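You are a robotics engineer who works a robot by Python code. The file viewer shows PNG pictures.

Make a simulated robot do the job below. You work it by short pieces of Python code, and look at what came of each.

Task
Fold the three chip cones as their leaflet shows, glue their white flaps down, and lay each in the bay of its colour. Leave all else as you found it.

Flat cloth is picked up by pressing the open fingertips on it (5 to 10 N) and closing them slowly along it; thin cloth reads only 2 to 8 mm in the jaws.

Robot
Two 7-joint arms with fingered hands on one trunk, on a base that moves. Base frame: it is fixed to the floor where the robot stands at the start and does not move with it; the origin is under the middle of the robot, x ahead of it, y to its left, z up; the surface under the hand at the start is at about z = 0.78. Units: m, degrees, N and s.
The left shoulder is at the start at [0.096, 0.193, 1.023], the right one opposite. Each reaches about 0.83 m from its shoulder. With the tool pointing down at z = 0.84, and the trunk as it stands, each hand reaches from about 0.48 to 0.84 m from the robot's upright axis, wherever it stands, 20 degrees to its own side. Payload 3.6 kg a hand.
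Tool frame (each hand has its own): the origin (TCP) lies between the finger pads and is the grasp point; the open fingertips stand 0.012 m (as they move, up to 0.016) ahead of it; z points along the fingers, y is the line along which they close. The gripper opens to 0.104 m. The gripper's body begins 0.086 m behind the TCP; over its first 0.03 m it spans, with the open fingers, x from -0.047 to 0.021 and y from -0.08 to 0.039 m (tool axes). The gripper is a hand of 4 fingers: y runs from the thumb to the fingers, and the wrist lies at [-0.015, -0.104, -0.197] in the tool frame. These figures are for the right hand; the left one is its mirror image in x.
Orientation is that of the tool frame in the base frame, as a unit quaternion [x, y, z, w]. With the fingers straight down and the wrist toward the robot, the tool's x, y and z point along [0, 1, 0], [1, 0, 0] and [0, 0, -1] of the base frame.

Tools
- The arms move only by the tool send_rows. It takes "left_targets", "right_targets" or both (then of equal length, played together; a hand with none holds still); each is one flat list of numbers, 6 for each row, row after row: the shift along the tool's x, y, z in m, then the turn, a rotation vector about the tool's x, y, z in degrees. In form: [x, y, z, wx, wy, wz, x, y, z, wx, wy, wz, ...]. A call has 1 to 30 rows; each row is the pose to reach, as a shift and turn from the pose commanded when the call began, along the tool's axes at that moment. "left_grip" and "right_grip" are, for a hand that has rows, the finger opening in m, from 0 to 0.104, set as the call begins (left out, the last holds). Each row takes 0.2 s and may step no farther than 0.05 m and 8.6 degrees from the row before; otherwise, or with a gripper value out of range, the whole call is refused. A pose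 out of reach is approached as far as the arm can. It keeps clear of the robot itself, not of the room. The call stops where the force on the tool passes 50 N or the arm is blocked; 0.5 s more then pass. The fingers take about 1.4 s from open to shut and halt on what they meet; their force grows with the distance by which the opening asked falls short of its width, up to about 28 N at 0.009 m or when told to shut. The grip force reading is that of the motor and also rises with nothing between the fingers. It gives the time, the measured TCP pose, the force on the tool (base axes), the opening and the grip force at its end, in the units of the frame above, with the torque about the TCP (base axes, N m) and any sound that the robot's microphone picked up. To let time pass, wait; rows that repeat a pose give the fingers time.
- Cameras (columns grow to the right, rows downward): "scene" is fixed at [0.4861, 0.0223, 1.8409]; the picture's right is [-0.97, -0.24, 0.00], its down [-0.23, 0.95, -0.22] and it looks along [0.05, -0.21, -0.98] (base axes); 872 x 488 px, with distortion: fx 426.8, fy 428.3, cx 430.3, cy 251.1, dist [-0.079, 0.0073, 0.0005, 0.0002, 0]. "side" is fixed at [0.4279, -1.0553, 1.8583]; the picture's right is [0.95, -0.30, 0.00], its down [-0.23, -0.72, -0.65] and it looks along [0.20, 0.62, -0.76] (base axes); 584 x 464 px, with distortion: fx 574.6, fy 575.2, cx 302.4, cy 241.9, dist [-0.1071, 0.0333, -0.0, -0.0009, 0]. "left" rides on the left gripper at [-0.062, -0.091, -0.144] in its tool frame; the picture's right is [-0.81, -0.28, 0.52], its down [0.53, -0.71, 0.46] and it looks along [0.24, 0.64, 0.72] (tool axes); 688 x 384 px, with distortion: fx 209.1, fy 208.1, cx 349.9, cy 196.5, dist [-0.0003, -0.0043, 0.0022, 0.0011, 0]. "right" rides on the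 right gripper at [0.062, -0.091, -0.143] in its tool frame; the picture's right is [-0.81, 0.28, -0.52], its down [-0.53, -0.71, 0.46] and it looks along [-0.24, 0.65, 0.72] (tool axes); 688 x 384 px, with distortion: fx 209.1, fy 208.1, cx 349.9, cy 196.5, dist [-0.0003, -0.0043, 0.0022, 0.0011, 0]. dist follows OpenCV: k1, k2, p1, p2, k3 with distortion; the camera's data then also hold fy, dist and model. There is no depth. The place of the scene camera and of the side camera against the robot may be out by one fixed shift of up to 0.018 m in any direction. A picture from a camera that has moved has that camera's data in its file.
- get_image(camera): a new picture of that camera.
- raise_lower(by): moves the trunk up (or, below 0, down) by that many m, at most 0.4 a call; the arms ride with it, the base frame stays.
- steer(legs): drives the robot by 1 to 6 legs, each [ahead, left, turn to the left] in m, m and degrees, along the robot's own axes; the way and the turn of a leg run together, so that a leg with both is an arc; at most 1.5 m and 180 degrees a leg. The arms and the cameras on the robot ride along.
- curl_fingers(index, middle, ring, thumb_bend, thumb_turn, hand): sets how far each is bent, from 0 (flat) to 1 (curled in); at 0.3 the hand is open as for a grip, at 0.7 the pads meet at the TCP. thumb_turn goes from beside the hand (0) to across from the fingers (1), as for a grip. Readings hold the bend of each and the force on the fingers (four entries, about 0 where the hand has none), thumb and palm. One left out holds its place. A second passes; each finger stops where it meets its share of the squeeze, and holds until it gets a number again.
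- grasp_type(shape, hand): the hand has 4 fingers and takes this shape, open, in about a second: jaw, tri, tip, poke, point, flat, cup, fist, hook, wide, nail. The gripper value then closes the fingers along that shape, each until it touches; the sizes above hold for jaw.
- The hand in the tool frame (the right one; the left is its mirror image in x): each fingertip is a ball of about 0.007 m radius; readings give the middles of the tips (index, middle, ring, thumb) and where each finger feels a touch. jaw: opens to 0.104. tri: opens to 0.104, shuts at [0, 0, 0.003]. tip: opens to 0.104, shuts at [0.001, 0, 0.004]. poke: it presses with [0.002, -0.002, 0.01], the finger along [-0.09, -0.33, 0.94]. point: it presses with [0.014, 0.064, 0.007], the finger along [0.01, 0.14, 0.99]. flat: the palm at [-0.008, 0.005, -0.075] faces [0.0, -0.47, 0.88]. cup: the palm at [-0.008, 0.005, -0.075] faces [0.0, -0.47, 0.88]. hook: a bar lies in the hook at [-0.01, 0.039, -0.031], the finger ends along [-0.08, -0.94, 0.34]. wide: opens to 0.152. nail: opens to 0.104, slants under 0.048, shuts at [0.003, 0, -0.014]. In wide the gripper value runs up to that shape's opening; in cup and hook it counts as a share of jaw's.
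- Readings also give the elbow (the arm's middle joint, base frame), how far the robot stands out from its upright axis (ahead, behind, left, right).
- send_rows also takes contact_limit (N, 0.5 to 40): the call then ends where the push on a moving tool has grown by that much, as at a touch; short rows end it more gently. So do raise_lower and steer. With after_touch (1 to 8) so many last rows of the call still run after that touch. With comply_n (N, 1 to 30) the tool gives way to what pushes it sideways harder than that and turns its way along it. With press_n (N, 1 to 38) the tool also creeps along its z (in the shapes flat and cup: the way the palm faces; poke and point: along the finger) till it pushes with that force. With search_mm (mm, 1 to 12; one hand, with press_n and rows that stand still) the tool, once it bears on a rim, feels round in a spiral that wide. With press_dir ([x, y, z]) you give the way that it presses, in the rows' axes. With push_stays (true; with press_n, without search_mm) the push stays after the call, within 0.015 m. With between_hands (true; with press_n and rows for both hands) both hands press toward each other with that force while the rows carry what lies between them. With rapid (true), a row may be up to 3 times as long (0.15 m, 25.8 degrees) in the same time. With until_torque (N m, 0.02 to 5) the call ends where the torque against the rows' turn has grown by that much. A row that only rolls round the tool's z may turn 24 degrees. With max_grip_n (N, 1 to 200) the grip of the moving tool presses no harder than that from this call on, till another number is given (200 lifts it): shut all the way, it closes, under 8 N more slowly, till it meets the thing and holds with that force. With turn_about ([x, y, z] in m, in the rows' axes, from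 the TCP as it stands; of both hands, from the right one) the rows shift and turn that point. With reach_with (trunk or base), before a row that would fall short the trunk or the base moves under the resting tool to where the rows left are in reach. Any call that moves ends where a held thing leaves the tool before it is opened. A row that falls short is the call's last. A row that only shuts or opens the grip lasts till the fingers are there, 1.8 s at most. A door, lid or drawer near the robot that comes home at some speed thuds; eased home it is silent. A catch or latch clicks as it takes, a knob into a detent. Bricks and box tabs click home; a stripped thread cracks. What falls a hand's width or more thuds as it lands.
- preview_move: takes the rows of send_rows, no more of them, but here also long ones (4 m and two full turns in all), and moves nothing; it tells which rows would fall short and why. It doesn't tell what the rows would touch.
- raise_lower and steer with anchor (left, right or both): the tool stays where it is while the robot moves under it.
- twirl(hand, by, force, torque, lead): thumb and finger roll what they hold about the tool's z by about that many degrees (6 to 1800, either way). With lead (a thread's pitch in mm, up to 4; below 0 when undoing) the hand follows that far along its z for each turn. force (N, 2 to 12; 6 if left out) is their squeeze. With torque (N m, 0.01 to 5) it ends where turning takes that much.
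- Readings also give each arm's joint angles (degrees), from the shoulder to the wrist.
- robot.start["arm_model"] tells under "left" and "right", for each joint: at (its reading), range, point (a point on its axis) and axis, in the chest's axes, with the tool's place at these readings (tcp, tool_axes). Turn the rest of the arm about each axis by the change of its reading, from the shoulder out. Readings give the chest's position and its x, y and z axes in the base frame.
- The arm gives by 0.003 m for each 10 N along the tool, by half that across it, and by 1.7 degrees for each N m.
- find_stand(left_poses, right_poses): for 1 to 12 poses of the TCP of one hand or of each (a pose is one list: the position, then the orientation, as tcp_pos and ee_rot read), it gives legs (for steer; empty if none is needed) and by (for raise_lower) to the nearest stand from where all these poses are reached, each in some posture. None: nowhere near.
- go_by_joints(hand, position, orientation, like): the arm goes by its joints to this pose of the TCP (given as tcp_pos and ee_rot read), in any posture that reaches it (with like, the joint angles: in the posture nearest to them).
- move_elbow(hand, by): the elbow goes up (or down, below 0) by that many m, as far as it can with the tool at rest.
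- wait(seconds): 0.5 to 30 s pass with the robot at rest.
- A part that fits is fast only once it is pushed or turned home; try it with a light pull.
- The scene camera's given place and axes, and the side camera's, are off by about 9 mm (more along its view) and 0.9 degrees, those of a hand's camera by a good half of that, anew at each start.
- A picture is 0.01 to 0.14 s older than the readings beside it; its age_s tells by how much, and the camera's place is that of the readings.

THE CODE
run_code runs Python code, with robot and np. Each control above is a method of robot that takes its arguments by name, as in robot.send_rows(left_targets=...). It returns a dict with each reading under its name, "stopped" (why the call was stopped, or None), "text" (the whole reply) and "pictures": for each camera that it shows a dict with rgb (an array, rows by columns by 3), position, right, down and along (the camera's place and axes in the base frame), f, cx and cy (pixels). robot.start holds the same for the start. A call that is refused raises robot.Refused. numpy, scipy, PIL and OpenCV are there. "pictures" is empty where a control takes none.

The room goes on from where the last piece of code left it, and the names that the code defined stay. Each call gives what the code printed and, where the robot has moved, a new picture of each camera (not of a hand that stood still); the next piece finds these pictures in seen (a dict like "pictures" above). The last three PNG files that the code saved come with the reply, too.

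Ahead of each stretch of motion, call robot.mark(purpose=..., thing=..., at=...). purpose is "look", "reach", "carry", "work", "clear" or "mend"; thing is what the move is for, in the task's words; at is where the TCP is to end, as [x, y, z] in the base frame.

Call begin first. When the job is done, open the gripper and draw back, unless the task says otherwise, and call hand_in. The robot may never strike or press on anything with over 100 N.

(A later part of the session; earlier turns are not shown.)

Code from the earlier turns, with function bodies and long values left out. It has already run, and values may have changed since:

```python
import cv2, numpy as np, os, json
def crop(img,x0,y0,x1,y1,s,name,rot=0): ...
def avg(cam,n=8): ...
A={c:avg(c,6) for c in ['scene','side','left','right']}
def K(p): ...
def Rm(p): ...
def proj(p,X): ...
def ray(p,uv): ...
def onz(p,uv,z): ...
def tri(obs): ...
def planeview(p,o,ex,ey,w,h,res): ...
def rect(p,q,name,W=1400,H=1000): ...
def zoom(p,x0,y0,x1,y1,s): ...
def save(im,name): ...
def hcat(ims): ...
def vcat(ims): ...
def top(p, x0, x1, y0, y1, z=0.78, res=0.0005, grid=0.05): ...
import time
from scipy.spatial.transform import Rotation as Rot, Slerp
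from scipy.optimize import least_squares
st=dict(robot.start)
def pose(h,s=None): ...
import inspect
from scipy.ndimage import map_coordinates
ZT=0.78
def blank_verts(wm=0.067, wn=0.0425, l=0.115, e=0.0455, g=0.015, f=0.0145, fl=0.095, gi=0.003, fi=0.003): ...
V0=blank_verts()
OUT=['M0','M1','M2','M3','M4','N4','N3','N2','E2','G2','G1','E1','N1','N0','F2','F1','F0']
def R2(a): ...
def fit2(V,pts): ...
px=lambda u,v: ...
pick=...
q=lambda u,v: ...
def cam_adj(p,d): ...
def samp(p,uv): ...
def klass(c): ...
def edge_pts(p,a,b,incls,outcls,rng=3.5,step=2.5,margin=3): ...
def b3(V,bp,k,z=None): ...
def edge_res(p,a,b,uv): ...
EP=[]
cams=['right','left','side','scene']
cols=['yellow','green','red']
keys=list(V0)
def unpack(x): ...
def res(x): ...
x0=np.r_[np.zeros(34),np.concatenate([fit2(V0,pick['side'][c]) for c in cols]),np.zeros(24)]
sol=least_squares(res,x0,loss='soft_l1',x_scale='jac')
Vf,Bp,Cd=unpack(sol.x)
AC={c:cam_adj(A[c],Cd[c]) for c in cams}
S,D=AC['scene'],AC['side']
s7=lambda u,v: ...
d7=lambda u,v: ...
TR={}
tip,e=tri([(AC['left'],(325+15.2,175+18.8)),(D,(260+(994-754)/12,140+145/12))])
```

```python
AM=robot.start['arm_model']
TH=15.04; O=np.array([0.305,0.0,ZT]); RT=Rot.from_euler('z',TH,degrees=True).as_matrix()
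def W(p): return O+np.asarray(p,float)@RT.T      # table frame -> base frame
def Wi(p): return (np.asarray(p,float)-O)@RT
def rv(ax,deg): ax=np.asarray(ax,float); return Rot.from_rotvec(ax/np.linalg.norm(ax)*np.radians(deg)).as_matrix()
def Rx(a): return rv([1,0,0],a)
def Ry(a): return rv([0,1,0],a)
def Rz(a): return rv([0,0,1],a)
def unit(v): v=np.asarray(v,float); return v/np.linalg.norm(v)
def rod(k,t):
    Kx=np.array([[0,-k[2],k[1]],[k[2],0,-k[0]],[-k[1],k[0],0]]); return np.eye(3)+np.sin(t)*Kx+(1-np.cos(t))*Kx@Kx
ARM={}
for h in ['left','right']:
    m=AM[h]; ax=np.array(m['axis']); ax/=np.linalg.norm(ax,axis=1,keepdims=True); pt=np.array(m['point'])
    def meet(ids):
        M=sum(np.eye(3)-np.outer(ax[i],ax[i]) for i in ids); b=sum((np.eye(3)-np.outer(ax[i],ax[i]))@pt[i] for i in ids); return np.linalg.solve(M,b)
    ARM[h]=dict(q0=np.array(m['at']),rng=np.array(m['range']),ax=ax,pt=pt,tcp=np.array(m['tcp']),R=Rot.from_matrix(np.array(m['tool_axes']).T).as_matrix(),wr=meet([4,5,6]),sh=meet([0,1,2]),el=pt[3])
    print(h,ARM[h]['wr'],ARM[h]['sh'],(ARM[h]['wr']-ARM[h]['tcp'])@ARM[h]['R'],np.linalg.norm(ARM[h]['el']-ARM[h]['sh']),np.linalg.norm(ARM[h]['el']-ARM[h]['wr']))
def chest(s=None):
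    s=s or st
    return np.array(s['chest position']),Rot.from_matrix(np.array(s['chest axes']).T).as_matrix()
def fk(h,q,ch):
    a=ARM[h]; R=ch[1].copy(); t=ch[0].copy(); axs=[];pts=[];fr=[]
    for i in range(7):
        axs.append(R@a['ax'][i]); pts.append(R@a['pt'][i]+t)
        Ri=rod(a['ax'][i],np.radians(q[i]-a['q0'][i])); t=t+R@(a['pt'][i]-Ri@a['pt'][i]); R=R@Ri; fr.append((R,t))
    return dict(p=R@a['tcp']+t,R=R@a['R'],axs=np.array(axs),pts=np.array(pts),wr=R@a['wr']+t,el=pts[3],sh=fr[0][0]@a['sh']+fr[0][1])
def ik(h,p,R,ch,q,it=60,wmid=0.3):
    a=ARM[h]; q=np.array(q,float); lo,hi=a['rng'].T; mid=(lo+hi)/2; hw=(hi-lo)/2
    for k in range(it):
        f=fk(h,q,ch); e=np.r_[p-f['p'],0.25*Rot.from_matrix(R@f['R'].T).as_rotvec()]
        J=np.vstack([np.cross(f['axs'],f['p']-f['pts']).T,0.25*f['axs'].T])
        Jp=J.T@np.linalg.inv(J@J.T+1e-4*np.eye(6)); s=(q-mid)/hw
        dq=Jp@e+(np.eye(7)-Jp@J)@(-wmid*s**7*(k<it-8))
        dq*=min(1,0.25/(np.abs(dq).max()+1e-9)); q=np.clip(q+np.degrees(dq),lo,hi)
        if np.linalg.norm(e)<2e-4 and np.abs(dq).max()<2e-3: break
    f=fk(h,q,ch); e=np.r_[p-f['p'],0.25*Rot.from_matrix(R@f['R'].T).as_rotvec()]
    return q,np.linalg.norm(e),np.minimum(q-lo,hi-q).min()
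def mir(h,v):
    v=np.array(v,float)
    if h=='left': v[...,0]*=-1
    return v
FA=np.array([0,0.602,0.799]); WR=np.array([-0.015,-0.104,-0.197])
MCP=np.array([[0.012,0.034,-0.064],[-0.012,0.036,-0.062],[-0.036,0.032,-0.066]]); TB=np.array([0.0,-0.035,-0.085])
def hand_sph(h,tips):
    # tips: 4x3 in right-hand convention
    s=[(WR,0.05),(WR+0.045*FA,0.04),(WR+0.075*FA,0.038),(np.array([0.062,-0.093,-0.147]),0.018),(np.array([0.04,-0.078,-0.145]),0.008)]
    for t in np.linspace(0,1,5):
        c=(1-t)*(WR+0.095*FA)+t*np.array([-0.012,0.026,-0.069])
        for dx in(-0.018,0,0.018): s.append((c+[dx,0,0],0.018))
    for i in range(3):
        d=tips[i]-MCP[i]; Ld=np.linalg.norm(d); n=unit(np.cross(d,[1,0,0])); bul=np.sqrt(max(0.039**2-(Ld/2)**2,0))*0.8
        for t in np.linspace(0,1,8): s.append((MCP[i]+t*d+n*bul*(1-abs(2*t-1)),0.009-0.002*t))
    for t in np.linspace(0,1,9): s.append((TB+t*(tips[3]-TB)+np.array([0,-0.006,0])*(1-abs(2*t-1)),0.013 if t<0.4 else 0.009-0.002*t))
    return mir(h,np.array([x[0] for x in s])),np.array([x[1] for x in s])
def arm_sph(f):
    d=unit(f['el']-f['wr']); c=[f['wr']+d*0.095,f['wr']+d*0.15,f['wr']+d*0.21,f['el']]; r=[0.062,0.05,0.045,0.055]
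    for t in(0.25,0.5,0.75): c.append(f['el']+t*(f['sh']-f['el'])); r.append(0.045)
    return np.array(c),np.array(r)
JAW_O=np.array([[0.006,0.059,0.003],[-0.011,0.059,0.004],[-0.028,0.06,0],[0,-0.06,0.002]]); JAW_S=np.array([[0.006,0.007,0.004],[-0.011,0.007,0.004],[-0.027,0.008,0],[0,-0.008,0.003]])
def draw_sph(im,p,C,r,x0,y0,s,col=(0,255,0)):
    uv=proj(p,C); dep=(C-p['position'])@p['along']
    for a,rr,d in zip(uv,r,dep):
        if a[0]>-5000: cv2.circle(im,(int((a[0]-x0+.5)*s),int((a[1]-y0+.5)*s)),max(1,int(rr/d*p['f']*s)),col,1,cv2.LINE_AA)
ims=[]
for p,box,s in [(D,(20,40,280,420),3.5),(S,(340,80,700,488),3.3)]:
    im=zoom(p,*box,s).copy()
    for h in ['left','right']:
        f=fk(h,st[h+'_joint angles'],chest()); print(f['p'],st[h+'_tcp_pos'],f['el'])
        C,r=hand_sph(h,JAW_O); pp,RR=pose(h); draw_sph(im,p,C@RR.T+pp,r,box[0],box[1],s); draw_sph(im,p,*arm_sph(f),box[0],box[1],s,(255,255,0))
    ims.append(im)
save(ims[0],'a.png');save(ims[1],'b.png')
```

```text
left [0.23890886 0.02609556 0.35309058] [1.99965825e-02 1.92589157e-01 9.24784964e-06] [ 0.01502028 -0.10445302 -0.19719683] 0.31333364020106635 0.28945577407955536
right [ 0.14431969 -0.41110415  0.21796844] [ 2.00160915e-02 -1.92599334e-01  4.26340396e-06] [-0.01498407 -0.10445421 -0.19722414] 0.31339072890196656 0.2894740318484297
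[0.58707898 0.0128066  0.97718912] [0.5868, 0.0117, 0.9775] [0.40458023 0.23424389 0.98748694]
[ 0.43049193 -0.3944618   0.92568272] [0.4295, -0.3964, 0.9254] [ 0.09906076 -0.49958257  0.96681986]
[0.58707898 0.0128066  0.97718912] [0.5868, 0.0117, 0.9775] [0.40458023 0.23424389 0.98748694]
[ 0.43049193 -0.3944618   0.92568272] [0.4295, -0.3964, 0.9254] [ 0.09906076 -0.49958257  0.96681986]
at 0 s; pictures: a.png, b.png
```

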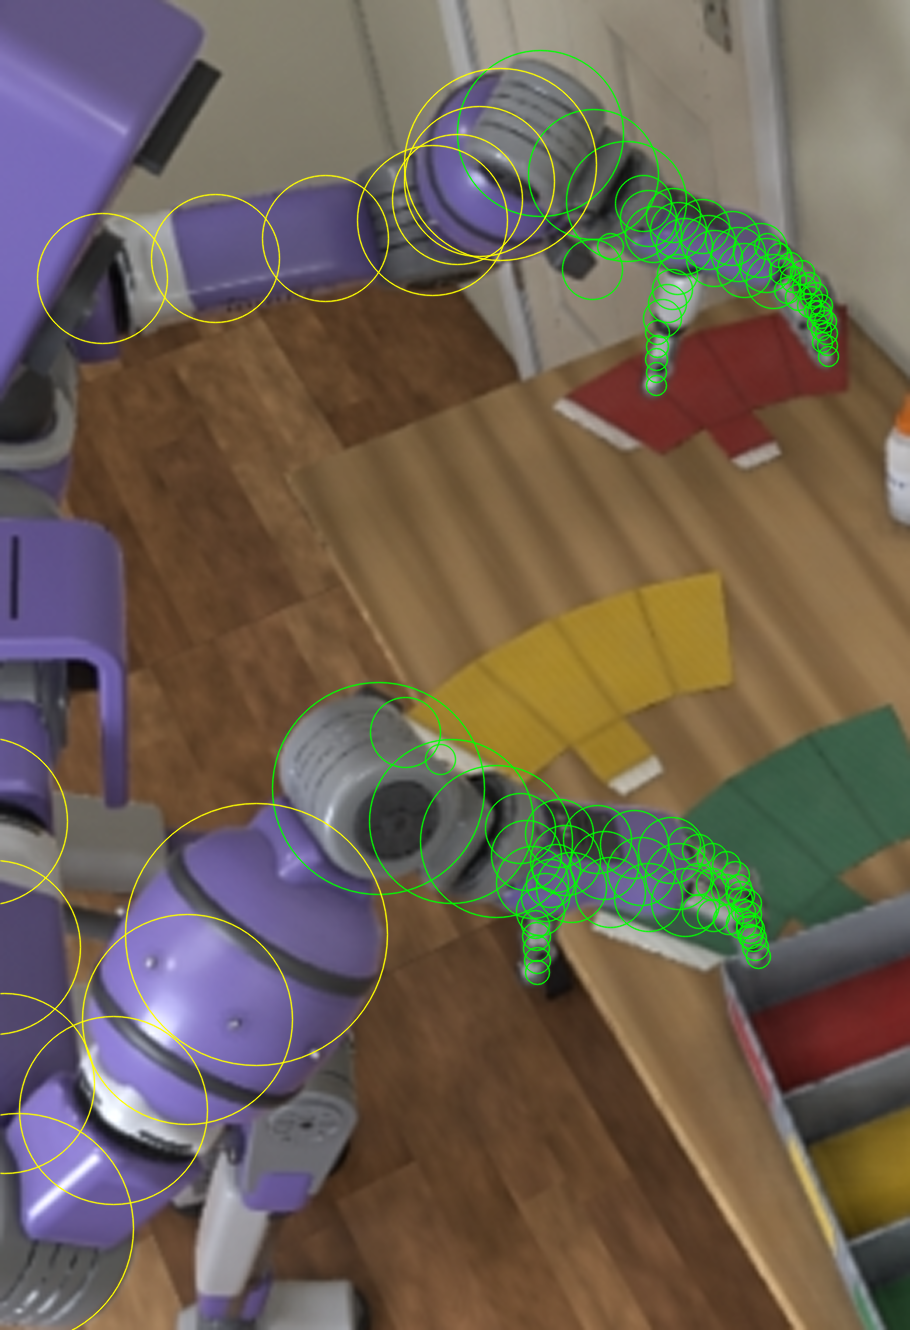

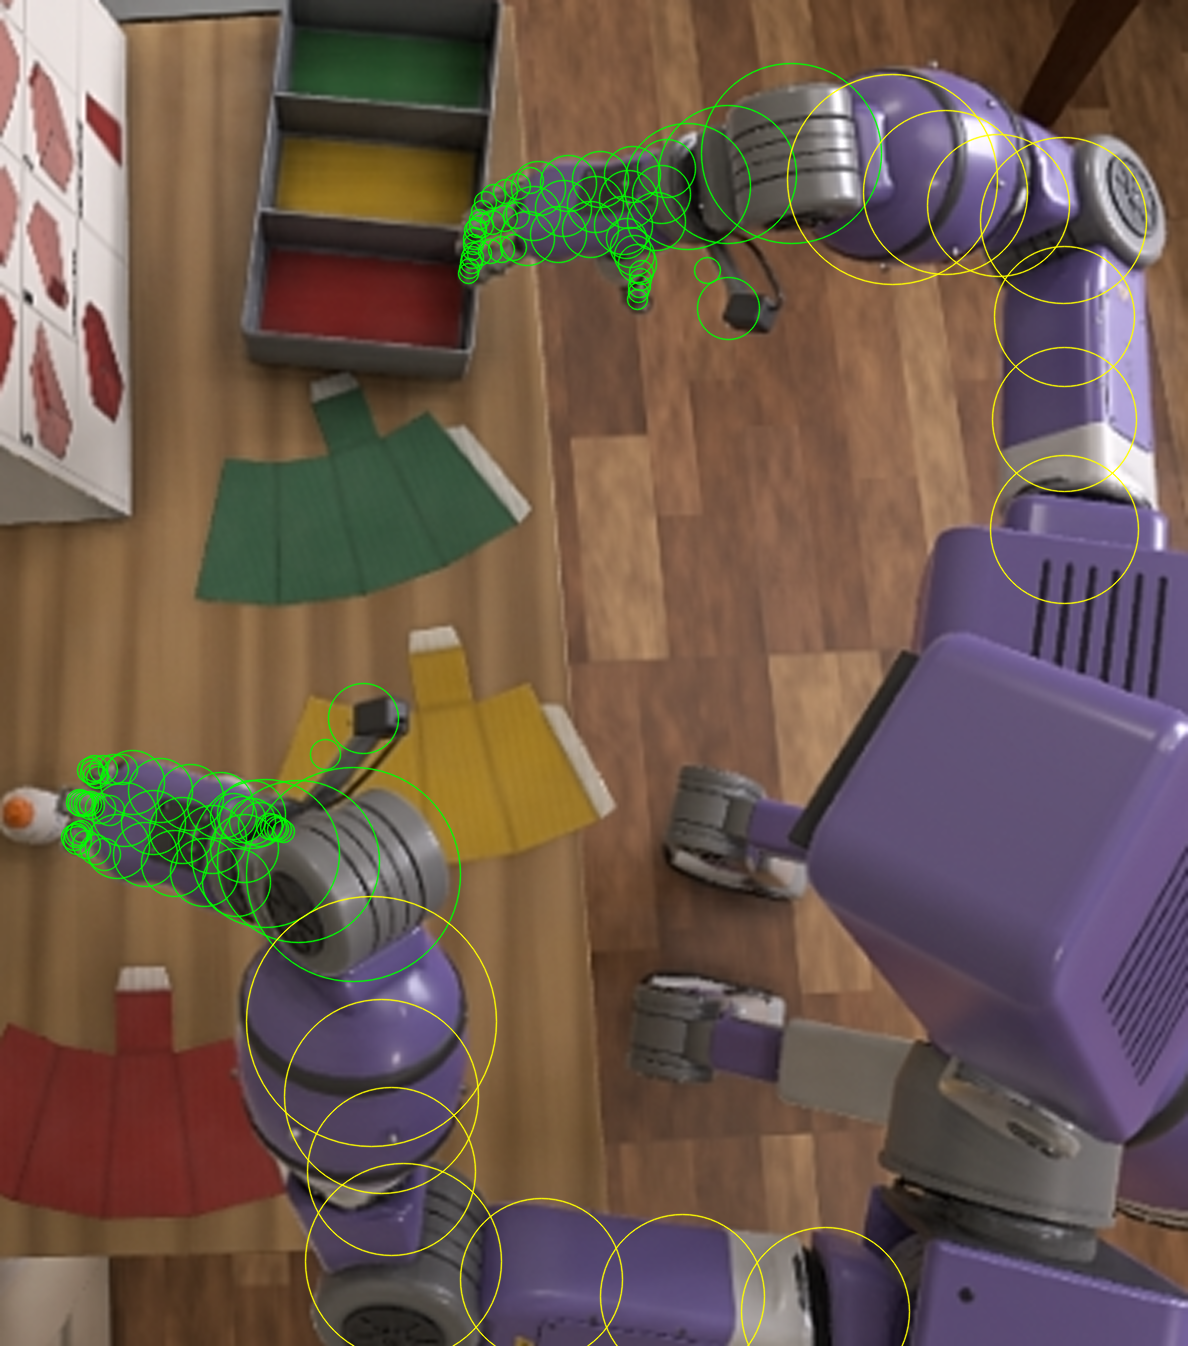

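```python
VB={k:v.copy() for k,v in Vf.items()}
# symmetrise the fitted outline a little
sh=np.array([-0.0003,-0.001])
VB={k:v+sh for k,v in VB.items()}
def v3(k): return np.r_[VB[k],0.]
PAN={'B':['M1','N1','N2','M2'],'C':['M2','N2','N3','M3'],'T':['M3','N3','N4','M4'],'A':['M0','N0','N1','M1'],'F':['F0','F1','F2','M0'],'E':['N1','E1','E2','N2'],'G':['E1','G1','G2','E2']}
HIN={'C':('B','M2','N2'),'T':('C','M3','N3'),'A':('B','N1','M1'),'F':('A','N0','M0'),'E':('B','N2','N1'),'G':('E','E2','E1')}
def T4(R=np.eye(3),t=np.zeros(3)):
    M=np.eye(4);M[:3,:3]=R;M[:3,3]=t;return M
def ap(M,x): return np.asarray(x,float)@M[:3,:3].T+M[:3,3]
def panels(MB,ang):
    M={'B':MB}
    for k,(par,a,b) in HIN.items():
        R=rv(v3(b)-v3(a),ang.get(k,0)); M[k]=M[par]@T4(R,v3(a)-R@v3(a))
    return M
TW=T4(RT,O); TK=0.0015
def MBof(u,v,hd,z=TK/2): return TW@T4(Rz(hd),[u,v,z])
def work_pose(v0,over=0.045):
    d=v3('N2')-v3('M2'); hd=-np.degrees(np.arctan2(d[1],d[0])); t=np.array([-over,v0,0])-Rz(hd)@v3('M2')
    return MBof(t[0],t[1],hd)
MB=work_pose(0.0)
Mx=panels(MB,dict(C=89.4,T=89.4,A=89.4,F=89.4,E=84,G=84))
for k in PAN: print(k,(Wi(ap(Mx[k],[v3(i) for i in PAN[k]]))*1e3).round(1).tolist())
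def graspT(gam=18.3,dep=0.013,lat=0.0):
    m=(v3('M3')+v3('M4'))/2; axs=unit((v3('N3')+v3('N4'))/2-m); side=np.cross([0,0,1],axs)
    z=Rz(gam)@axs; y=np.array([0,0,-1.]); return T4(np.c_[np.cross(y,z),y,z],m+dep*axs+lat*side)
CH0=chest()
def chest_at(u,v,hd,dz=0):
    R=RT@Rz(hd); p=W([u,v,0]); p[2]=0
    return p+R@np.array([0.082,0.0,1.0345+dz]),R@CH0[1]
def track(h,poses,ch,q):
    out=[]
    for i,M in enumerate(poses):
        q,e,m=ik(h,M[:3,3],M[:3,:3],ch,q,it=100 if i==0 else 25); out.append((q,e,m))
    return out
G=graspT()
path=[panels(MB,dict(C=c))['T']@G for c in np.arange(0,91,15)]+[panels(MB,dict(C=90,T=t))['T']@G for t in np.arange(15,91,15)]
rng=np.random.default_rng(0)
def seeds(h,n): 
    lo,hi=ARM[h]['rng'].T; return lo+(hi-lo)*rng.uniform(0.1,0.9,(n,7))
t0=time.time()
for u in(-0.55,-0.62,-0.70):
  for v in (-0.1,0.0):
    ch=chest_at(u,v,0); best=[]
    for q in seeds('left',8):
        o=track('left',path,ch,q)
        if max(x[1] for x in o)<2e-3: best.append((min(x[2] for x in o),o))
    best.sort(key=lambda x:-x[0])
    print(u,v,len(best))
    for b in best[:2]: print('   ',round(b[0]),b[1][0][0].round(),b[1][6][0].round(),b[1][-1][0].round())
print(time.time()-t0)
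```

```text
B [[-37.8, -65.6, 0.8], [74.0, -41.5, 0.8], [69.6, 0.0, 0.8], [-45.0, 0.0, 0.8]]
C [[-45.0, 0.0, 0.8], [69.6, 0.0, 0.8], [74.0, 0.4, 43.0], [-38.1, 0.7, 66.2]]
T [[-38.1, 0.7, 66.2], [74.0, 0.4, 43.0], [78.3, -41.0, 43.0], [-31.2, -64.9, 66.1]]
A [[-30.8, -64.8, 69.2], [78.4, -41.0, 44.7], [74.0, -41.5, 0.8], [-37.8, -65.6, 0.8]]
F [[-30.5, -50.0, 68.7], [50.0, -32.4, 50.7], [59.9, -44.6, 48.9], [-30.8, -64.8, 69.2]]
E [[74.0, -41.5, 0.8], [78.8, -41.0, 46.3], [74.3, 0.5, 46.3], [69.6, 0.0, 0.8]]
G [[78.8, -41.0, 46.3], [63.2, -37.3, 49.6], [59.5, -6.4, 49.6], [74.3, 0.5, 46.3]]
-0.55 -0.1 1
    4 [ 34. -19.   6. 137.  -6. -79. 162.] [ 41.  -4. -39. 120. -83. -79. 144.] [ 44.  36. -48. 123. -88. -47. 106.]
-0.55 0.0 1
    7 [ 35.  -7. -22. 132. 157.  81.  12.] [ 50. -11. -52. 104.  93.  92. -31.] [ 52.  21. -60. 115.  93.  53. -85.]
-0.62 -0.1 4
    4 [ 46. -19.   9. 123.  -8. -76. 162.] [ 51.  -5. -34. 108. -77. -76. 147.] [ 55.  33. -48. 111. -85. -43. 110.]
    4 [ 46. -19.   9. 123.  -8. -76. 162.] [ 51.  -5. -34. 108. -77. -76. 147.] [ 55.  33. -48. 111. -85. -43. 110.]
-0.62 0.0 0
-0.7 -0.1 5
    4 [ 60. -19.  14. 105. -10. -70. 161.] [ 63.  -7. -30.  90. -73. -72. 153.] [ 66.  28. -50.  94. -87. -40. 120.]
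    4 [ 60. -19.  14. 105. -10. -70. 161.] [ 63.  -7. -30.  90. -73. -72. 153.] [ 66.  28. -50.  94. -87. -40. 120.]
-0.7 0.0 1
    2 [ 58. -13.  -9. 101. 162.  71.   7.] [ 75. -11. -48.  73. 112.  88. -17.] [ 74.  16. -61.  87.  98.  49. -67.]
5.609691143035889
at 0 s; pictures: none, as the robot has not moved
```

```python
def rollpath(G,MB,step=15): return [panels(MB,dict(C=c))['T']@G for c in np.arange(0,91,step)]+[panels(MB,dict(C=90,T=t))['T']@G for t in np.arange(step,91,step)]
SEED=[np.array([46,-10,9,123,-8,-76,162.]),np.array([35,-7,-22,132,157,81,12.]),np.array([35,10,22,110,-150,81,-12.]),np.array([46,10,9,110,20,-76,-160.])]
def bestof(h,path,ch,sds):
    best=[]
    for q in sds:
        o=track(h,path,ch,q)
        if max(x[1] for x in o)<2e-3: best.append((min(x[2] for x in o),o))
    best.sort(key=lambda x:-x[0]); return best
t0=time.time()
for gam in(5,18):
  path=rollpath(graspT(gam),MB)
  for hd in(-15,0,15):
    for u,v in[(-0.6,-0.25),(-0.6,-0.12),(-0.6,0.0),(-0.6,0.12)]:
        b=bestof('left',path,chest_at(u,v,hd),SEED)
        print(gam,hd,u,v,[(round(x[0]),x[1][0][0].round().astype(int).tolist(),x[1][-1][0].round().astype(int).tolist()) for x in b[:2]])
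print(time.time()-t0)
```

```text
5 -15 -0.6 -0.25 [(5, [45, 7, 57, 120, 39, -93, 140], [10, 35, 6, 124, -95, -36, 120])]
5 -15 -0.6 -0.12 [(4, [44, -10, 40, 133, 21, -90, 146], [30, 35, -26, 124, -87, -54, 96])]
5 -15 -0.6 0.0 [(6, [38, -17, 15, 135, 0, -81, 158], [46, 21, -45, 115, -89, -63, 85])]
5 -15 -0.6 0.12 [(2, [40, -8, -14, 127, 162, 79, 8], [59, 6, -56, 96, 90, 71, -97]), (0, [37, -23, -6, 127, -21, -73, 172], [60, 7, -58, 96, -89, -73, 83])]
5 0 -0.6 -0.25 [(13, [53, 0, 37, 116, 29, -91, 139], [34, 37, -21, 118, -90, -37, 113])]
5 0 -0.6 -0.12 [(11, [46, -12, 18, 126, 13, -85, 150], [51, 29, -49, 115, -84, -54, 95])]
5 0 -0.6 0.0 [(4, [40, -19, -3, 125, -5, -78, 161], [62, 13, -64, 104, -84, -66, 88])]
5 0 -0.6 0.12 []
5 15 -0.6 -0.25 [(18, [58, -5, 16, 107, 25, -86, 142], [57, 32, -47, 108, -86, -39, 112])]
5 15 -0.6 -0.12 [(9, [49, -14, -1, 115, 10, -80, 153], [68, 19, -69, 104, -80, -57, 98])]
5 15 -0.6 0.0 [(0, [44, -21, -19, 113, -7, -74, 165], [74, 1, -80, 91, -78, -68, 94])]
5 15 -0.6 0.12 []
18 -15 -0.6 -0.25 [(7, [56, -7, 61, 126, 19, -93, 136], [3, 58, 2, 120, -96, -49, 143])]
18 -15 -0.6 -0.12 [(6, [43, -17, 34, 136, 4, -82, 154], [25, 41, -20, 124, -90, -44, 114])]
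18 -15 -0.6 0.0 [(1, [36, -6, -1, 134, 163, 80, 8], [43, 28, -40, 118, 93, 51, -83]), (0, [37, -23, 8, 134, -19, -75, 170], [45, 30, -43, 118, -86, -54, 97])]
18 -15 -0.6 0.12 [(7, [43, -9, -22, 121, 147, 83, 25], [57, 13, -55, 103, 93, 60, -88])]
18 0 -0.6 -0.25 [(13, [54, -10, 36, 121, 13, -86, 144], [38, 51, -27, 114, -97, -38, 138])]
18 0 -0.6 -0.12 [(5, [44, -18, 12, 127, -4, -78, 160], [49, 35, -44, 116, -87, -42, 111])]
18 0 -0.6 0.0 [(4, [43, -9, -18, 123, 160, 78, 10], [61, 20, -61, 107, 97, 53, -81])]
18 0 -0.6 0.12 []
18 15 -0.6 -0.25 [(10, [55, -13, 14, 111, 9, -80, 150], [62, 39, -52, 105, -96, -34, 137])]
18 15 -0.6 -0.12 [(3, [46, -20, -6, 116, -7, -75, 164], [68, 25, -66, 105, -84, -43, 114])]
18 15 -0.6 0.0 [(3, [48, -14, -32, 110, 160, 75, 13], [71, 7, -75, 95, 98, 52, -76])]
18 15 -0.6 0.12 []
9.742096662521362
at 0 s; pictures: none, as the robot has not moved
```

```python
BOT=np.array([0.712,0.040,ZT])
def vview(p,c,w=0.08,h=0.14,res=0.00015,z0=-0.01):
    d=c-p['position'];d[2]=0;d=unit(d); ex=np.array([d[1],-d[0],0])
    im=planeview(p,c+[0,0,h+z0]-ex*w/2,ex,[0,0,-1],w,h,res).copy()
    for z in np.arange(0,h+z0,0.01):
        v=int((h+z0-z)/res); cv2.line(im,(0,v),(15,v),(255,255,0),1); cv2.putText(im,f'{z*1e3:.0f}',(17,v+4),0,0.4,(255,255,0),1)
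    for x in(-0.02,0,0.02):
        u=int((x+w/2)/res); cv2.line(im,(u,0),(u,im.shape[0]),(0,255,255),1)
    return im
save(hcat([vview(AC['side'],BOT),vview(AC['left'],BOT)]),'a.png')
for n,uv in dict(chairleg1=(655,113),chairleg2=(620,45),chairleg3=(724,108),wheel=(752,183),wheel2=(800,222),wheel3=(765,128)).items(): print(n,onz(S,uv,0.0)[0].round(2),Wi(onz(S,uv,0.0)[0]).round(2))
print('seat edge',onz(S,(688,45),0.45),onz(S,(815,110),0.48))
save(top(S,-1.2,1.0,-1.6,0.8,z=0.0,res=0.002,grid=0.2),'b.png')
```

```text
chairleg1 [-0.29 -1.24  0.  ] [-0.89 -1.05 -0.78]
chairleg2 [-0.08 -1.59  0.  ] [-0.78 -1.43 -0.78]
chairleg3 [-0.63 -1.36  0.  ] [-1.25 -1.07 -0.78]
wheel [-0.79 -0.99  0.  ] [-1.31 -0.68 -0.78]
wheel2 [-1.03 -0.86  0.  ] [-1.52 -0.48 -0.78]
wheel3 [-0.84 -1.3  -0.  ] [-1.45 -0.96 -0.78]
seat edge [[-0.20118269 -1.26306632  0.45      ]] [[-0.69310061 -1.08475326  0.48      ]]
at 0 s; pictures: a.png, b.png
```

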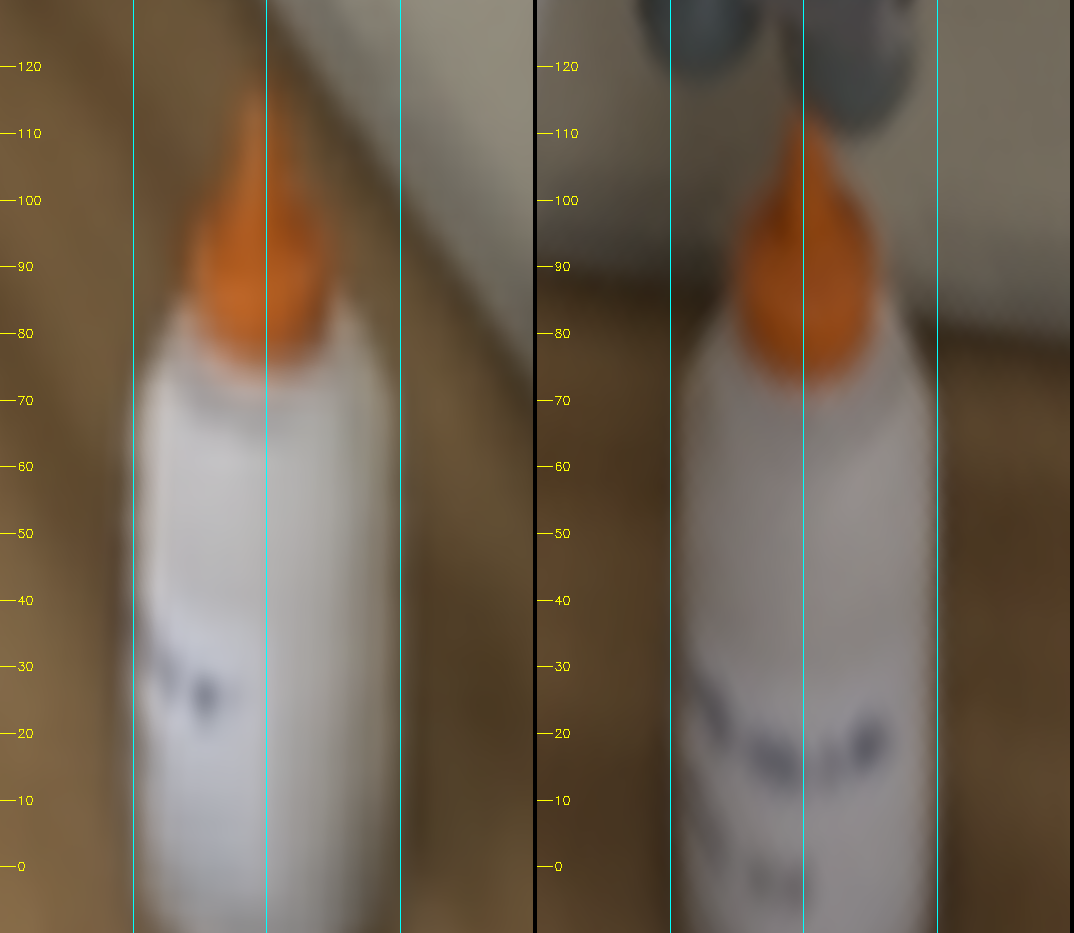

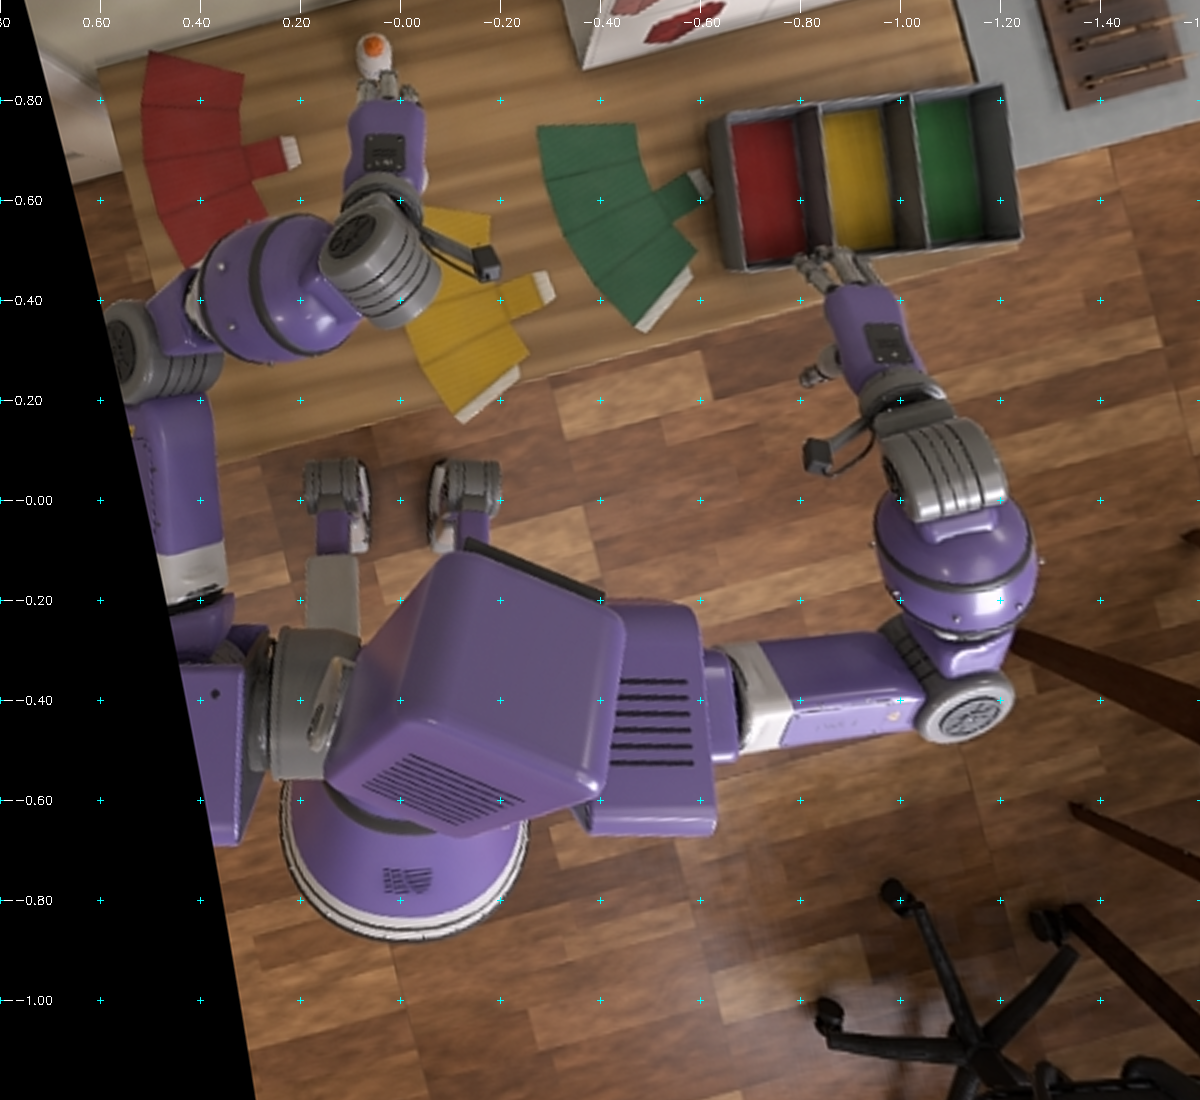

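```python
def inv(M): return T4(M[:3,:3].T,-M[:3,:3].T@M[:3,3])
def Mpose(h,s=None): p,R=pose(h,s); return T4(R,p)
def box_d(P,c,half,yaw=0):
    q=np.abs((P-np.asarray(c))@Rz(yaw))-np.asarray(half)
    return np.linalg.norm(np.maximum(q,0),axis=1)+np.minimum(q.max(1),0)
TRc=(TR['red_near']+TR['red_far']+TR['gr_far']+TR['gr_near'])/4; TRy=6.7
ENV={'bottle':BOT.copy()}
def env_d(P):
    Q=Wi(P); d={}
    d['table']=box_d(Q,[0.24,-0.235,-0.06],[0.24,0.475,0.06])
    d['wall']=0.482-Q[:,0]
    d['tray']=box_d(P,[TRc[0],TRc[1],ZT+0.03],[0.088,0.153,0.031],TRy)
    d['leaflet']=box_d(Q,[0.41,-0.51,0.145],[0.075,0.215,0.145])
    if ENV.get('bottle') is not None:
        b=P-ENV['bottle']; rr=np.linalg.norm(b[:,:2],axis=1)
        d['bottle']=np.minimum(np.hypot(np.maximum(rr-0.019,0),np.maximum(b[:,2]-0.08,0)),np.hypot(np.maximum(rr-0.01,0),np.maximum(b[:,2]-0.115,0)))
    return d
def poly_d(P,M,names):
    Q=ap(inv(M),P); V=np.array([VB[k] for k in names]); dm=np.full(len(Q),9.); sg=[]
    for i in range(len(V)):
        a,b=V[i],V[(i+1)%len(V)]; t=np.clip((Q[:,:2]-a)@(b-a)/((b-a)@(b-a)),0,1)
        dm=np.minimum(dm,np.linalg.norm(Q[:,:2]-a-t[:,None]*(b-a),axis=1)); sg.append((b-a)[0]*(Q[:,1]-a[1])-(b-a)[1]*(Q[:,0]-a[0]))
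    sg=np.array(sg); ins=(sg>=0).all(0)|(sg<=0).all(0); dm[ins]=0
    return np.hypot(dm,Q[:,2])-TK/2
def sph(h,M,tips,f=None):
    C,r=hand_sph(h,tips); C=ap(M,C)
    if f is not None: c2,r2=arm_sph(f); C=np.vstack([C,c2]); r=np.r_[r,r2]
    return C,r
def sname(i): return ['wrist','fl1','fl2','cam','camarm'][i] if i<5 else 'palm' if i<20 else ['idx','mid','ring'][(i-20)//8]+str((i-20)%8) if i<44 else 'th'+str(i-44) if i<53 else 'arm'+str(i-53)
def clear(h,M,tips,f=None,Mp=None,other=None,lim=0.02):
    C,r=sph(h,M,tips,f); out={}
    for k,d in env_d(C).items(): i=np.argmin(d-r); out[k]=(d[i]-r[i],sname(i))
    if Mp:
        for k in PAN: d=poly_d(C,Mp[k],PAN[k]); i=np.argmin(d-r); out[k]=(d[i]-r[i],sname(i))
    if other is not None:
        dd=np.linalg.norm(C[:,None]-other[0][None],axis=2)-r[:,None]-other[1][None]; i,j=np.unravel_index(dd.argmin(),dd.shape); out['other']=(dd[i,j],sname(i)+'/'+sname(j))
    return {k:(round(v[0]*1e3,1),v[1]) for k,v in out.items() if v[0]<lim}
def Rdown(hd):   # tool z down, tool y along table heading hd
    y=RT@Rz(hd)@[1,0,0]; z=np.array([0,0,-1.]); return np.c_[np.cross(y,z),y,z]
def Rside(hd,t): # right hand, index up, tool z along heading hd, tilted down by t
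    return RT@Rz(hd)@Ry(t)@np.c_[[0,0,1],[0,-1,0],[1,0,0]]
def jaw(o): return JAW_S+(JAW_O-JAW_S)*o/0.104
FLAT=np.array([[0.015,0.103,-0.022],[-0.012,0.106,-0.019],[-0.036,0.10,-0.024],[0.042,0.02,-0.06]])
V0w=0.05; MB=work_pose(V0w)
qR0=np.array(st['right_joint angles'])
for stand in [(-0.55,-0.13,5),(-0.55,-0.18,5),(-0.58,-0.15,10)]:
    ch=chest_at(*stand); print(stand)
    b=bestof('left',rollpath(graspT(15),MB),ch,SEED[:2]); print(' L roll',[(round(x[0]),x[1][0][0].round(),x[1][-1][0].round()) for x in b])
    ENV['bottle']=W([0.19,-0.08,0])
    tests={'drag0':(T4(Rdown(7),W([0.092,-0.098,0.012])),jaw(.104)),'drag1':(T4(Rdown(96),W([0.033,V0w-0.025,0.012])),jaw(.104)),
      'holdB':(T4(Rdown(75),W([0.0,V0w-0.135,-0.01])),FLAT),
      'bottle':(T4(Rside(60,15),ENV['bottle']+[0,0,0.052]),jaw(0.07)),
      'bayY':(T4(Rdown(-8),W([0.135,-0.555,0.06])),jaw(.06)),'bayG':(T4(Rdown(-8),W([0.12,-0.655,0.06])),jaw(.06)),'green':(T4(Rdown(17),W([0.145,-0.307,0.012])),jaw(.104))}
    for k,(M,tp) in tests.items():
        q,e,m=ik('right',M[:3,3],M[:3,:3],ch,qR0,it=150); print('  ',k,q.round(),round(e,4),round(m),clear('right',M,tp,fk('right',q,ch)))
ENV['bottle']=BOT.copy()
```

```text
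(-0.55, -0.13, 5)
 L roll [(8, array([ 41., -14.,  18., 132.,  10., -85., 152.]), array([ 40.,  39., -39., 123., -91., -40., 114.]))]
   drag0 [-50. 147.  80.  92.  56. -68.  75.] 0.092 0 {'table': (np.float64(1.0), 'mid7'), 'bottle': (np.float64(14.5), 'idx7')}
   drag1 [-53. 147.  84.  73. 115. -54. -41.] 0.2005 0 {'table': (np.float64(1.0), 'mid7')}
   holdB [-47. 147.  72.  96. 101. -38. -12.] 0.0008 0 {'table': (np.float64(2.0), 'mid7')}
   bottle [-66. 147.  88.  87. -10. -39. 172.] 0.0624 0 {'table': (np.float64(18.3), 'ring7'), 'bottle': (np.float64(16.0), 'mid7')}
   bayY [-23. 120.  43.  70.  98. -42.  21.] 0.0 27 {'tray': (np.float64(-12.0), 'mid7')}
   bayG [-31. 116.  52.  52. 112. -46.  -5.] 0.0 31 {'tray': (np.float64(-12.0), 'mid7')}
   green [-37. 135.  58.  83.  85. -38.  32.] 0.0 12 {'table': (np.float64(1.0), 'mid7')}
(-0.55, -0.18, 5)
 L roll [(8, array([ 45., -10.,  27., 129.,  17., -88., 147.]), array([ 34.,  43., -29., 122., -96., -35., 125.]))]
   drag0 [-52. 147.  83.  89.  55. -72.  78.] 0.1668 0 {'table': (np.float64(1.0), 'mid7'), 'bottle': (np.float64(14.5), 'idx7')}
   drag1 [-54. 147.  84.  71. 113. -52. -36.] 0.2622 0 {'table': (np.float64(1.0), 'mid7')}
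   holdB [-52. 147.  78.  93.  94. -42.  -6.] 0.0672 0 {'table': (np.float64(2.0), 'mid7')}
   bottle [-66. 147.  87.  84.  -9. -43. 172.] 0.1172 0 {'table': (np.float64(18.3), 'ring7'), 'bottle': (np.float64(16.0), 'mid7')}
   bayY [-22. 122.  43.  78.  90. -43.  34.] 0.0 25 {'tray': (np.float64(-12.0), 'mid7')}
   bayG [-23. 116.  44.  65. 103. -42.  10.] 0.0 31 {'tray': (np.float64(-12.0), 'mid7')}
   green [-40. 139.  63.  84.  78. -42.  41.] 0.0001 8 {'table': (np.float64(1.0), 'mid7')}
(-0.58, -0.15, 10)
 L roll [(10, array([ 48., -13.,  14., 122.,   9., -83., 151.]), array([ 49.,  35., -43., 114., -91., -34., 118.]))]
   drag0 [-50. 147.  78.  86.  58. -66.  73.] 0.0741 0 {'table': (np.float64(1.0), 'mid7'), 'bottle': (np.float64(14.5), 'idx7')}
   drag1 [-54. 147.  84.  65. 118. -56. -46.] 0.1942 0 {'table': (np.float64(1.0), 'mid7')}
   holdB [-46. 145.  70.  92. 105. -38. -16.] 0.0001 2 {'table': (np.float64(2.0), 'mid7')}
   bottle [-66. 146.  89.  82. -10. -37. 172.] 0.067 0 {'table': (np.float64(18.3), 'ring7'), 'bottle': (np.float64(16.0), 'mid7')}
   bayY [-22. 118.  41.  67.  99. -42.  21.] 0.0 29 {'tray': (np.float64(-12.0), 'mid7')}
   bayG [-31. 114.  51.  48. 112. -46.  -5.] 0.0 33 {'tray': (np.float64(-12.0), 'mid7')}
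   green [-36. 133.  55.  79.  88. -37.  30.] 0.0 14 {'table': (np.float64(1.0), 'mid7')}
at 0 s; pictures: none, as the robot has not moved
```

```python
def sp1(k,p,q):
    # angle about k taking p to q (vectorised)
    return np.arctan2(np.einsum('...i,i',np.cross(p,q),k),(p*q).sum(-1)-(p@k)*(q@k))
def rodv(k,t): return Rot.from_rotvec(np.asarray(t)[:,None]*k).as_matrix()
def dec3(R,k1,k2,k3):
    # R (n,3,3) = R1 R2 R3 ; two solutions
    q=R@k3; c=k1@k2; al=(c*(k2@k3)-q@k1)/(c*c-1); be=(c*(q@k1)-k2@k3)/(c*c-1); n=np.cross(k1,k2)
    g2=(1-al**2-be**2-2*al*be*c)/(n@n); ok=g2>-1e-6; g=np.sqrt(np.maximum(g2,0)); out=[]
    for s in(1,-1):
        z=al[:,None]*k1+be[:,None]*k2+s*g[:,None]*n
        t2=sp1(k2,np.broadcast_to(k3,z.shape),z); t1=sp1(k1,z,q)
        R3=np.swapaxes(rodv(k1,t1)@rodv(k2,t2),1,2)@R; p=unit(np.cross(k3,k2)); t3=sp1(k3,np.broadcast_to(p,z.shape),R3@p)
        a=np.c_[t1,t2,t3]; a[~ok]=np.nan; out.append(a)
    return out
def ikall(h,M,ch,n=120):
    a=ARM[h]; ax=a['ax']; Rt=ch[1].T@M[:3,:3]; pt=ch[1].T@(M[:3,3]-ch[0]); Rg=Rt@a['R'].T
    w=pt+Rg@(a['wr']-a['tcp'])-a['sh']; d=np.linalg.norm(w)
    q4=np.linspace(2,144,285); ws=rodv(ax[3],np.radians(q4-a['q0'][3]))@(a['wr']-a['el'])+a['el']-a['sh']; ds=np.linalg.norm(ws,axis=1); i0=ds.argmax()
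    if d>ds[i0] or d<ds[-1]: return np.zeros((0,7))
    t4=np.radians(np.interp(-d,-ds[i0:],q4[i0:])-a['q0'][3]); R4=rod(ax[3],t4); w0=R4@(a['wr']-a['el'])+a['el']-a['sh']
    R0=Rot.align_vectors([unit(w)],[unit(w0)])[0].as_matrix(); Rs=rodv(unit(w),np.linspace(0,2*np.pi,n,endpoint=False))@R0
    Rw=np.swapaxes(Rs@R4,1,2)@Rg
    Q=np.vstack([np.c_[s,np.full(n,t4),u] for s in dec3(Rs,*ax[:3]) for u in dec3(Rw,*ax[4:])])
    Q=(np.degrees(Q)+a['q0']+180)%360-180
    return Q[marg(h,Q)>=0]
def marg(h,Q): lo,hi=ARM[h]['rng'].T; return np.nan_to_num(np.minimum(Q-lo,hi-Q).min(-1),nan=-1)
def ikb(h,M,ch,qref=None,wq=0.1):
    Q=ikall(h,M,ch)
    if not len(Q): return None,-1
    m=marg(h,Q); sc=np.minimum(m,25)-(wq*np.linalg.norm(Q-qref,axis=1) if qref is not None else 0)
    i=sc.argmax(); return Q[i],m[i]
def dp(h,path,ch,q0=None,n=120):
    Qs=[ikall(h,M,ch,n) for M in path]
    for i,Q in enumerate(Qs):
        if not len(Q): return None,f'no ik at {i}'
    cost=lambda Q:40*np.exp(-marg(h,Q)/6)
    c=cost(Qs[0])+(0 if q0 is None else 0.05*((Qs[0]-q0)**2).sum(1)); bk=[]
    for a_,b_ in zip(Qs[:-1],Qs[1:]):
        t=c[:,None]+0.02*((a_[:,None]-b_[None])**2).sum(2); bk.append(t.argmin(0)); c=t.min(0)+cost(b_)
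    i=c.argmin(); out=[Qs[-1][i]]
    for k in range(len(bk)-1,-1,-1): i=bk[k][i]; out.append(Qs[k][i])
    out=np.array(out[::-1]); return out,f'margin {marg(h,out).min():.0f} maxstep {np.abs(np.diff(out,axis=0)).max() if len(out)>1 else 0:.0f}'
def fmt(d): return ' '.join(f'{k}:{v[0]:.0f}({v[1]})' for k,v in d.items())
np.set_printoptions(suppress=True,linewidth=200)
def glue_pose(tipw,hd,phi,t=15,hg=0.052):
    # nozzle tip at tipw; flange axis heading hd; bottle phi from vertical, leaning so that the hand rises
    a=np.array([np.cos(np.radians(t)),0,-np.sin(np.radians(t))]); b=unit(FA-(FA@a)*a)
    hv=RT@Rz(hd)@[1,0,0]; aw=np.array([0,0,-np.cos(np.radians(phi))])-np.sin(np.radians(phi))*hv; bw=hv*np.cos(np.radians(phi))+np.array([0,0,-np.sin(np.radians(phi))])
    R=np.c_[aw,bw,np.cross(aw,bw)]@np.c_[a,b,np.cross(a,b)].T
    return T4(R,tipw-R@((0.115-hg)*a+[0,0,0.003]))
for stand in [(-0.55,-0.13,5),(-0.55,-0.18,5),(-0.52,-0.15,0),(-0.55,-0.15,12)]:
    ch=chest_at(*stand); print(stand)
    Q,msg=dp('left',rollpath(graspT(15),MB),ch); print(' L roll',msg,Q[0].round(),Q[-1].round())
    ENV['bottle']=W([0.19,-0.08,0])
    tests['glueF']=(glue_pose(W([0.02,V0w-0.112,0.004]),70,28),jaw(.038));tests['glueG']=(glue_pose(W([0.123,V0w-0.016,0.004]),70,28),jaw(.038))
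    for k,(M,tp) in tests.items():
        q,m=ikb('right',M,ch,qR0)
        print('  ',k,None if q is None else (q.round(),round(m),fmt(clear('right',M,tp,fk('right',q,ch)))))
ENV['bottle']=BOT.copy()
```

```text
(-0.55, -0.13, 5)
 L roll margin 8 maxstep 14 [ 40. -10.  15. 132.  11. -84. 156.] [ 43.  42. -44. 123. -89. -44. 114.]
   drag0 (array([ 99.,  17., -56.,  90.,  31., -90.,  51.]), 25, 'table:1(mid7) bottle:14(idx7)')
   drag1 (array([106.,   3., -54.,  60.,  79., -80., -45.]), 26, 'table:1(mid7)')
   holdB (array([ 82.,  16., -35.,  96.,  59., -89., -22.]), 26, 'table:2(mid7)')
   bottle (array([ 68.,   3., -18.,  86.,   9., -37.,  85.]), 26, 'table:18(ring7) bottle:16(mid7)')
   bayY (array([-29., 117.,  54.,  70.,  92., -46.,  22.]), 30, 'tray:-12(mid7)')
   bayG (array([-34., 115.,  59.,  52., 107., -47.,  -4.]), 32, 'tray:-12(mid7)')
   green (array([ 85.,  26., -17.,  83.,  35., -86.,   2.]), 29, 'table:1(mid7)')
   glueF (array([  65.,   21.,  -30.,  112.,   65.,  -53., -123.]), 32, '')
   glueG (array([  82.,    2.,  -33.,   76.,   67.,  -49., -137.]), 25, '')
(-0.55, -0.18, 5)
 L roll margin 7 maxstep 14 [ 42.  -4.  23. 129.  20. -85. 154.] [ 41.  50. -40. 122. -91. -44. 124.]
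   drag0 (array([101.,   9., -58.,  83.,  28., -90.,  52.]), 25, 'table:1(mid7) bottle:14(idx7)')
   drag1 (array([117.,  -3., -76.,  48., 100., -67., -47.]), 20, 'table:1(mid7)')
   holdB (array([ 84.,   9., -36.,  92.,  53., -89., -21.]), 26, 'table:2(mid7)')
   bottle (array([ 73.,   3., -29.,  81.,  -2., -36., 102.]), 26, 'table:18(ring7) bottle:16(mid7)')
   bayY (array([-27., 119.,  53.,  78.,  85., -47.,  34.]), 28, 'tray:-12(mid7)')
   bayG (array([-28., 114.,  53.,  65.,  98., -45.,  11.]), 33, 'tray:-12(mid7)')
   green (array([ 86.,  22., -22.,  84.,  32., -86.,   8.]), 29, 'table:1(mid7)')
   glueF (array([  71.,   17.,  -39.,  108.,   58.,  -49., -116.]), 36, '')
   glueG (array([  91.,    2.,  -50.,   68.,   74.,  -36., -132.]), 25, '')
(-0.52, -0.15, 0)
Traceback (most recent call last):
  File "code13", line 53, in <module>
    Q,msg=dp('left',rollpath(graspT(15),MB),ch); print(' L roll',msg,Q[0].round(),Q[-1].round())
                                                                     ~^^^
TypeError: 'NoneType' object is not subscriptable
at 0 s; pictures: none, as the robot has not moved
```

```python
CMD={h:Mpose(h) for h in('left','right')}
LOG=[]; SHOTS=[]
def lerpM(Ma,Mb,t):
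    r=Rot.from_matrix(Ma[:3,:3].T@Mb[:3,:3]).as_rotvec()
    return T4(Ma[:3,:3]@Rot.from_rotvec(r*t).as_matrix(),Ma[:3,3]*(1-t)+Mb[:3,3]*t)
def dM(Ma,Mb): return np.linalg.norm(Ma[:3,3]-Mb[:3,3]),np.degrees(Rot.from_matrix(Ma[:3,:3].T@Mb[:3,:3]).magnitude())
def gen(wps,v=0.035,w=7.5,blend=0.6,n=None,ease=1.5):
    # poses at 0.2 s along the waypoints, corners rounded, eased at both ends
    seg=np.array([max(dM(a,b)[0]/v,dM(a,b)[1]/w,1e-3) for a,b in zip(wps[:-1],wps[1:])]); cs=np.r_[0,np.cumsum(seg)]; tot=cs[-1]
    def lin(s):
        i=int(np.clip(np.searchsorted(cs,s)-1,0,len(seg)-1)); return lerpM(wps[i],wps[i+1],(s-cs[i])/seg[i])
    def at(s):
        for i in range(1,len(wps)-1):
            b=blend*min(seg[i-1],seg[i])*0.5/0.6 if blend else 0; b=min(b,0.5*seg[i-1],0.5*seg[i])
            if b>0 and abs(s-cs[i])<b:
                t=(s-cs[i]+b)/(2*b); return lerpM(lerpM(lin(cs[i]-b),wps[i],t),lerpM(wps[i],lin(cs[i]+b),t),t)
        return lin(s)
    n=n or int(np.ceil(tot+ease)); k=np.arange(n)+0.5; sp=np.minimum(1,np.minimum(k,n-k)/max(ease,0.5)); ss=np.cumsum(sp)/sp.sum()*tot
    return [at(s) for s in ss]
def rows(h,poses):
    out=[]
    for M in poses:
        D_=inv(CMD[h])@M; out+=list(D_[:3,3])+list(np.degrees(Rot.from_matrix(D_[:3,:3]).as_rotvec()))
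    return [round(float(x),5) for x in out]
def show(r,hs=('left','right')):
    print('t',r.get('time_s'),'stopped:',r.get('stopped'))
    for h in hs:
        if h+'_tcp_pos' not in r: continue
        M=Mpose(h,r); e=(M[:3,3]-CMD[h][:3,3])@RT
        print(f" {h}: uvz {(Wi(M[:3,3])*1e3).round(1)} err {(e*1e3).round(1)} {dM(M,CMD[h])[1]:.1f}deg F {(np.array(r[h+'_wrist_force'])@RT).round(1)} open {r[h+'_opening']} grip {r[h+'_grasp_force']} ff {r[h+'_finger forces']} q {np.round(r[h+'_joint angles']).astype(int).tolist()} el {(Wi(r[h+'_elbow'])*1e3).round()}")
    known=set(robot.start)
    extra=[l for l in r['text'].split('\n') if l.split(':')[0] not in known]
    if extra: print(' ',' | '.join(extra))
def upd(r,sync=()):
    global st
    st={**st,**{k:v for k,v in r.items() if k!='pictures'}}; LOG.append({k:v for k,v in r.items() if k!='pictures'})
    for h in sync: CMD[h]=Mpose(h)
    return r
def go(L=None,R=None,quiet=False,**kw):
    n=max(len(L or []),len(R or []))
    if L: L=list(L)+[L[-1]]*(n-len(L))
    if R: R=list(R)+[R[-1]]*(n-len(R))
    i=0
    while i<n:
        m=min(30,n-i) if n-i<=30 else int(np.ceil((n-i)/np.ceil((n-i)/30)))
        a=dict(kw)
        if L: a['left_targets']=rows('left',L[i:i+m])
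        if R: a['right_targets']=rows('right',R[i:i+m])
        r=upd(robot.send_rows(**a)); i+=m
        for h,P_ in(('left',L),('right',R)):
            if P_:
                CMD[h]=P_[i-1]
        bad=r['stopped'] or any(P_ and (dM(Mpose(h),CMD[h])[0]>0.006 or dM(Mpose(h),CMD[h])[1]>4) for h,P_ in(('left',L),('right',R)))
        if not quiet or bad: show(r,[h for h,P_ in(('left',L),('right',R)) if P_])
        if bad or 'press_n' in kw or 'comply_n' in kw:
            for h,P_ in(('left',L),('right',R)):
                if P_: CMD[h]=Mpose(h)
        if bad: break
    return r
def prev(L=None,R=None):
    a={}; n=max(len(L or []),len(R or [])); idx=np.unique(np.linspace(0,n-1,min(n,30)).round().astype(int))
    if L: a['left_targets']=rows('left',[L[min(i,len(L)-1)] for i in idx])
    if R: a['right_targets']=rows('right',[R[min(i,len(R)-1)] for i in idx])
    r=robot.preview_move(**a); print('preview:',r['text']); return r
def mark(p,thing,M): robot.mark(purpose=p,thing=thing,at=[round(float(x),4) for x in (M[:3,3] if np.ndim(M)==2 else M)])
def shift(M,d): M=M.copy(); M[:3,3]+=RT@np.asarray(d,float); return M
def tshift(M,d): return M@T4(t=np.asarray(d,float))
Rg=Rdown(-15); Mg=T4(Rg,BOT+[0,0,0.061]-Rg@[0.001,0,0])
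Mpre=shift(Mg,[0,0,0.075])
P1=gen([CMD['left'],shift(Mg,[-0.02,0,0.095]),Mpre])
print(len(P1),[fmt(clear('left',M,jaw(0.07))) for M in P1+[Mg]])
r=prev(L=P1+[Mg]); print(r.keys())
```

```text
6 ['', '', '', '', '', 'wall:13(ring4)', 'wall:13(ring4)']
preview: every row is in reach
left fingertips at the last pose, as now bent (base frame): [[0.77, 0.032, 0.837], [0.771, 0.049, 0.836], [0.772, 0.066, 0.84], [0.653, 0.038, 0.839]]
dict_keys(['stopped', 'text', 'every row is in reach', 'left fingertips at the last pose, as now bent (base frame)', 'pictures'])
at 0 s; pictures: scene, side
```

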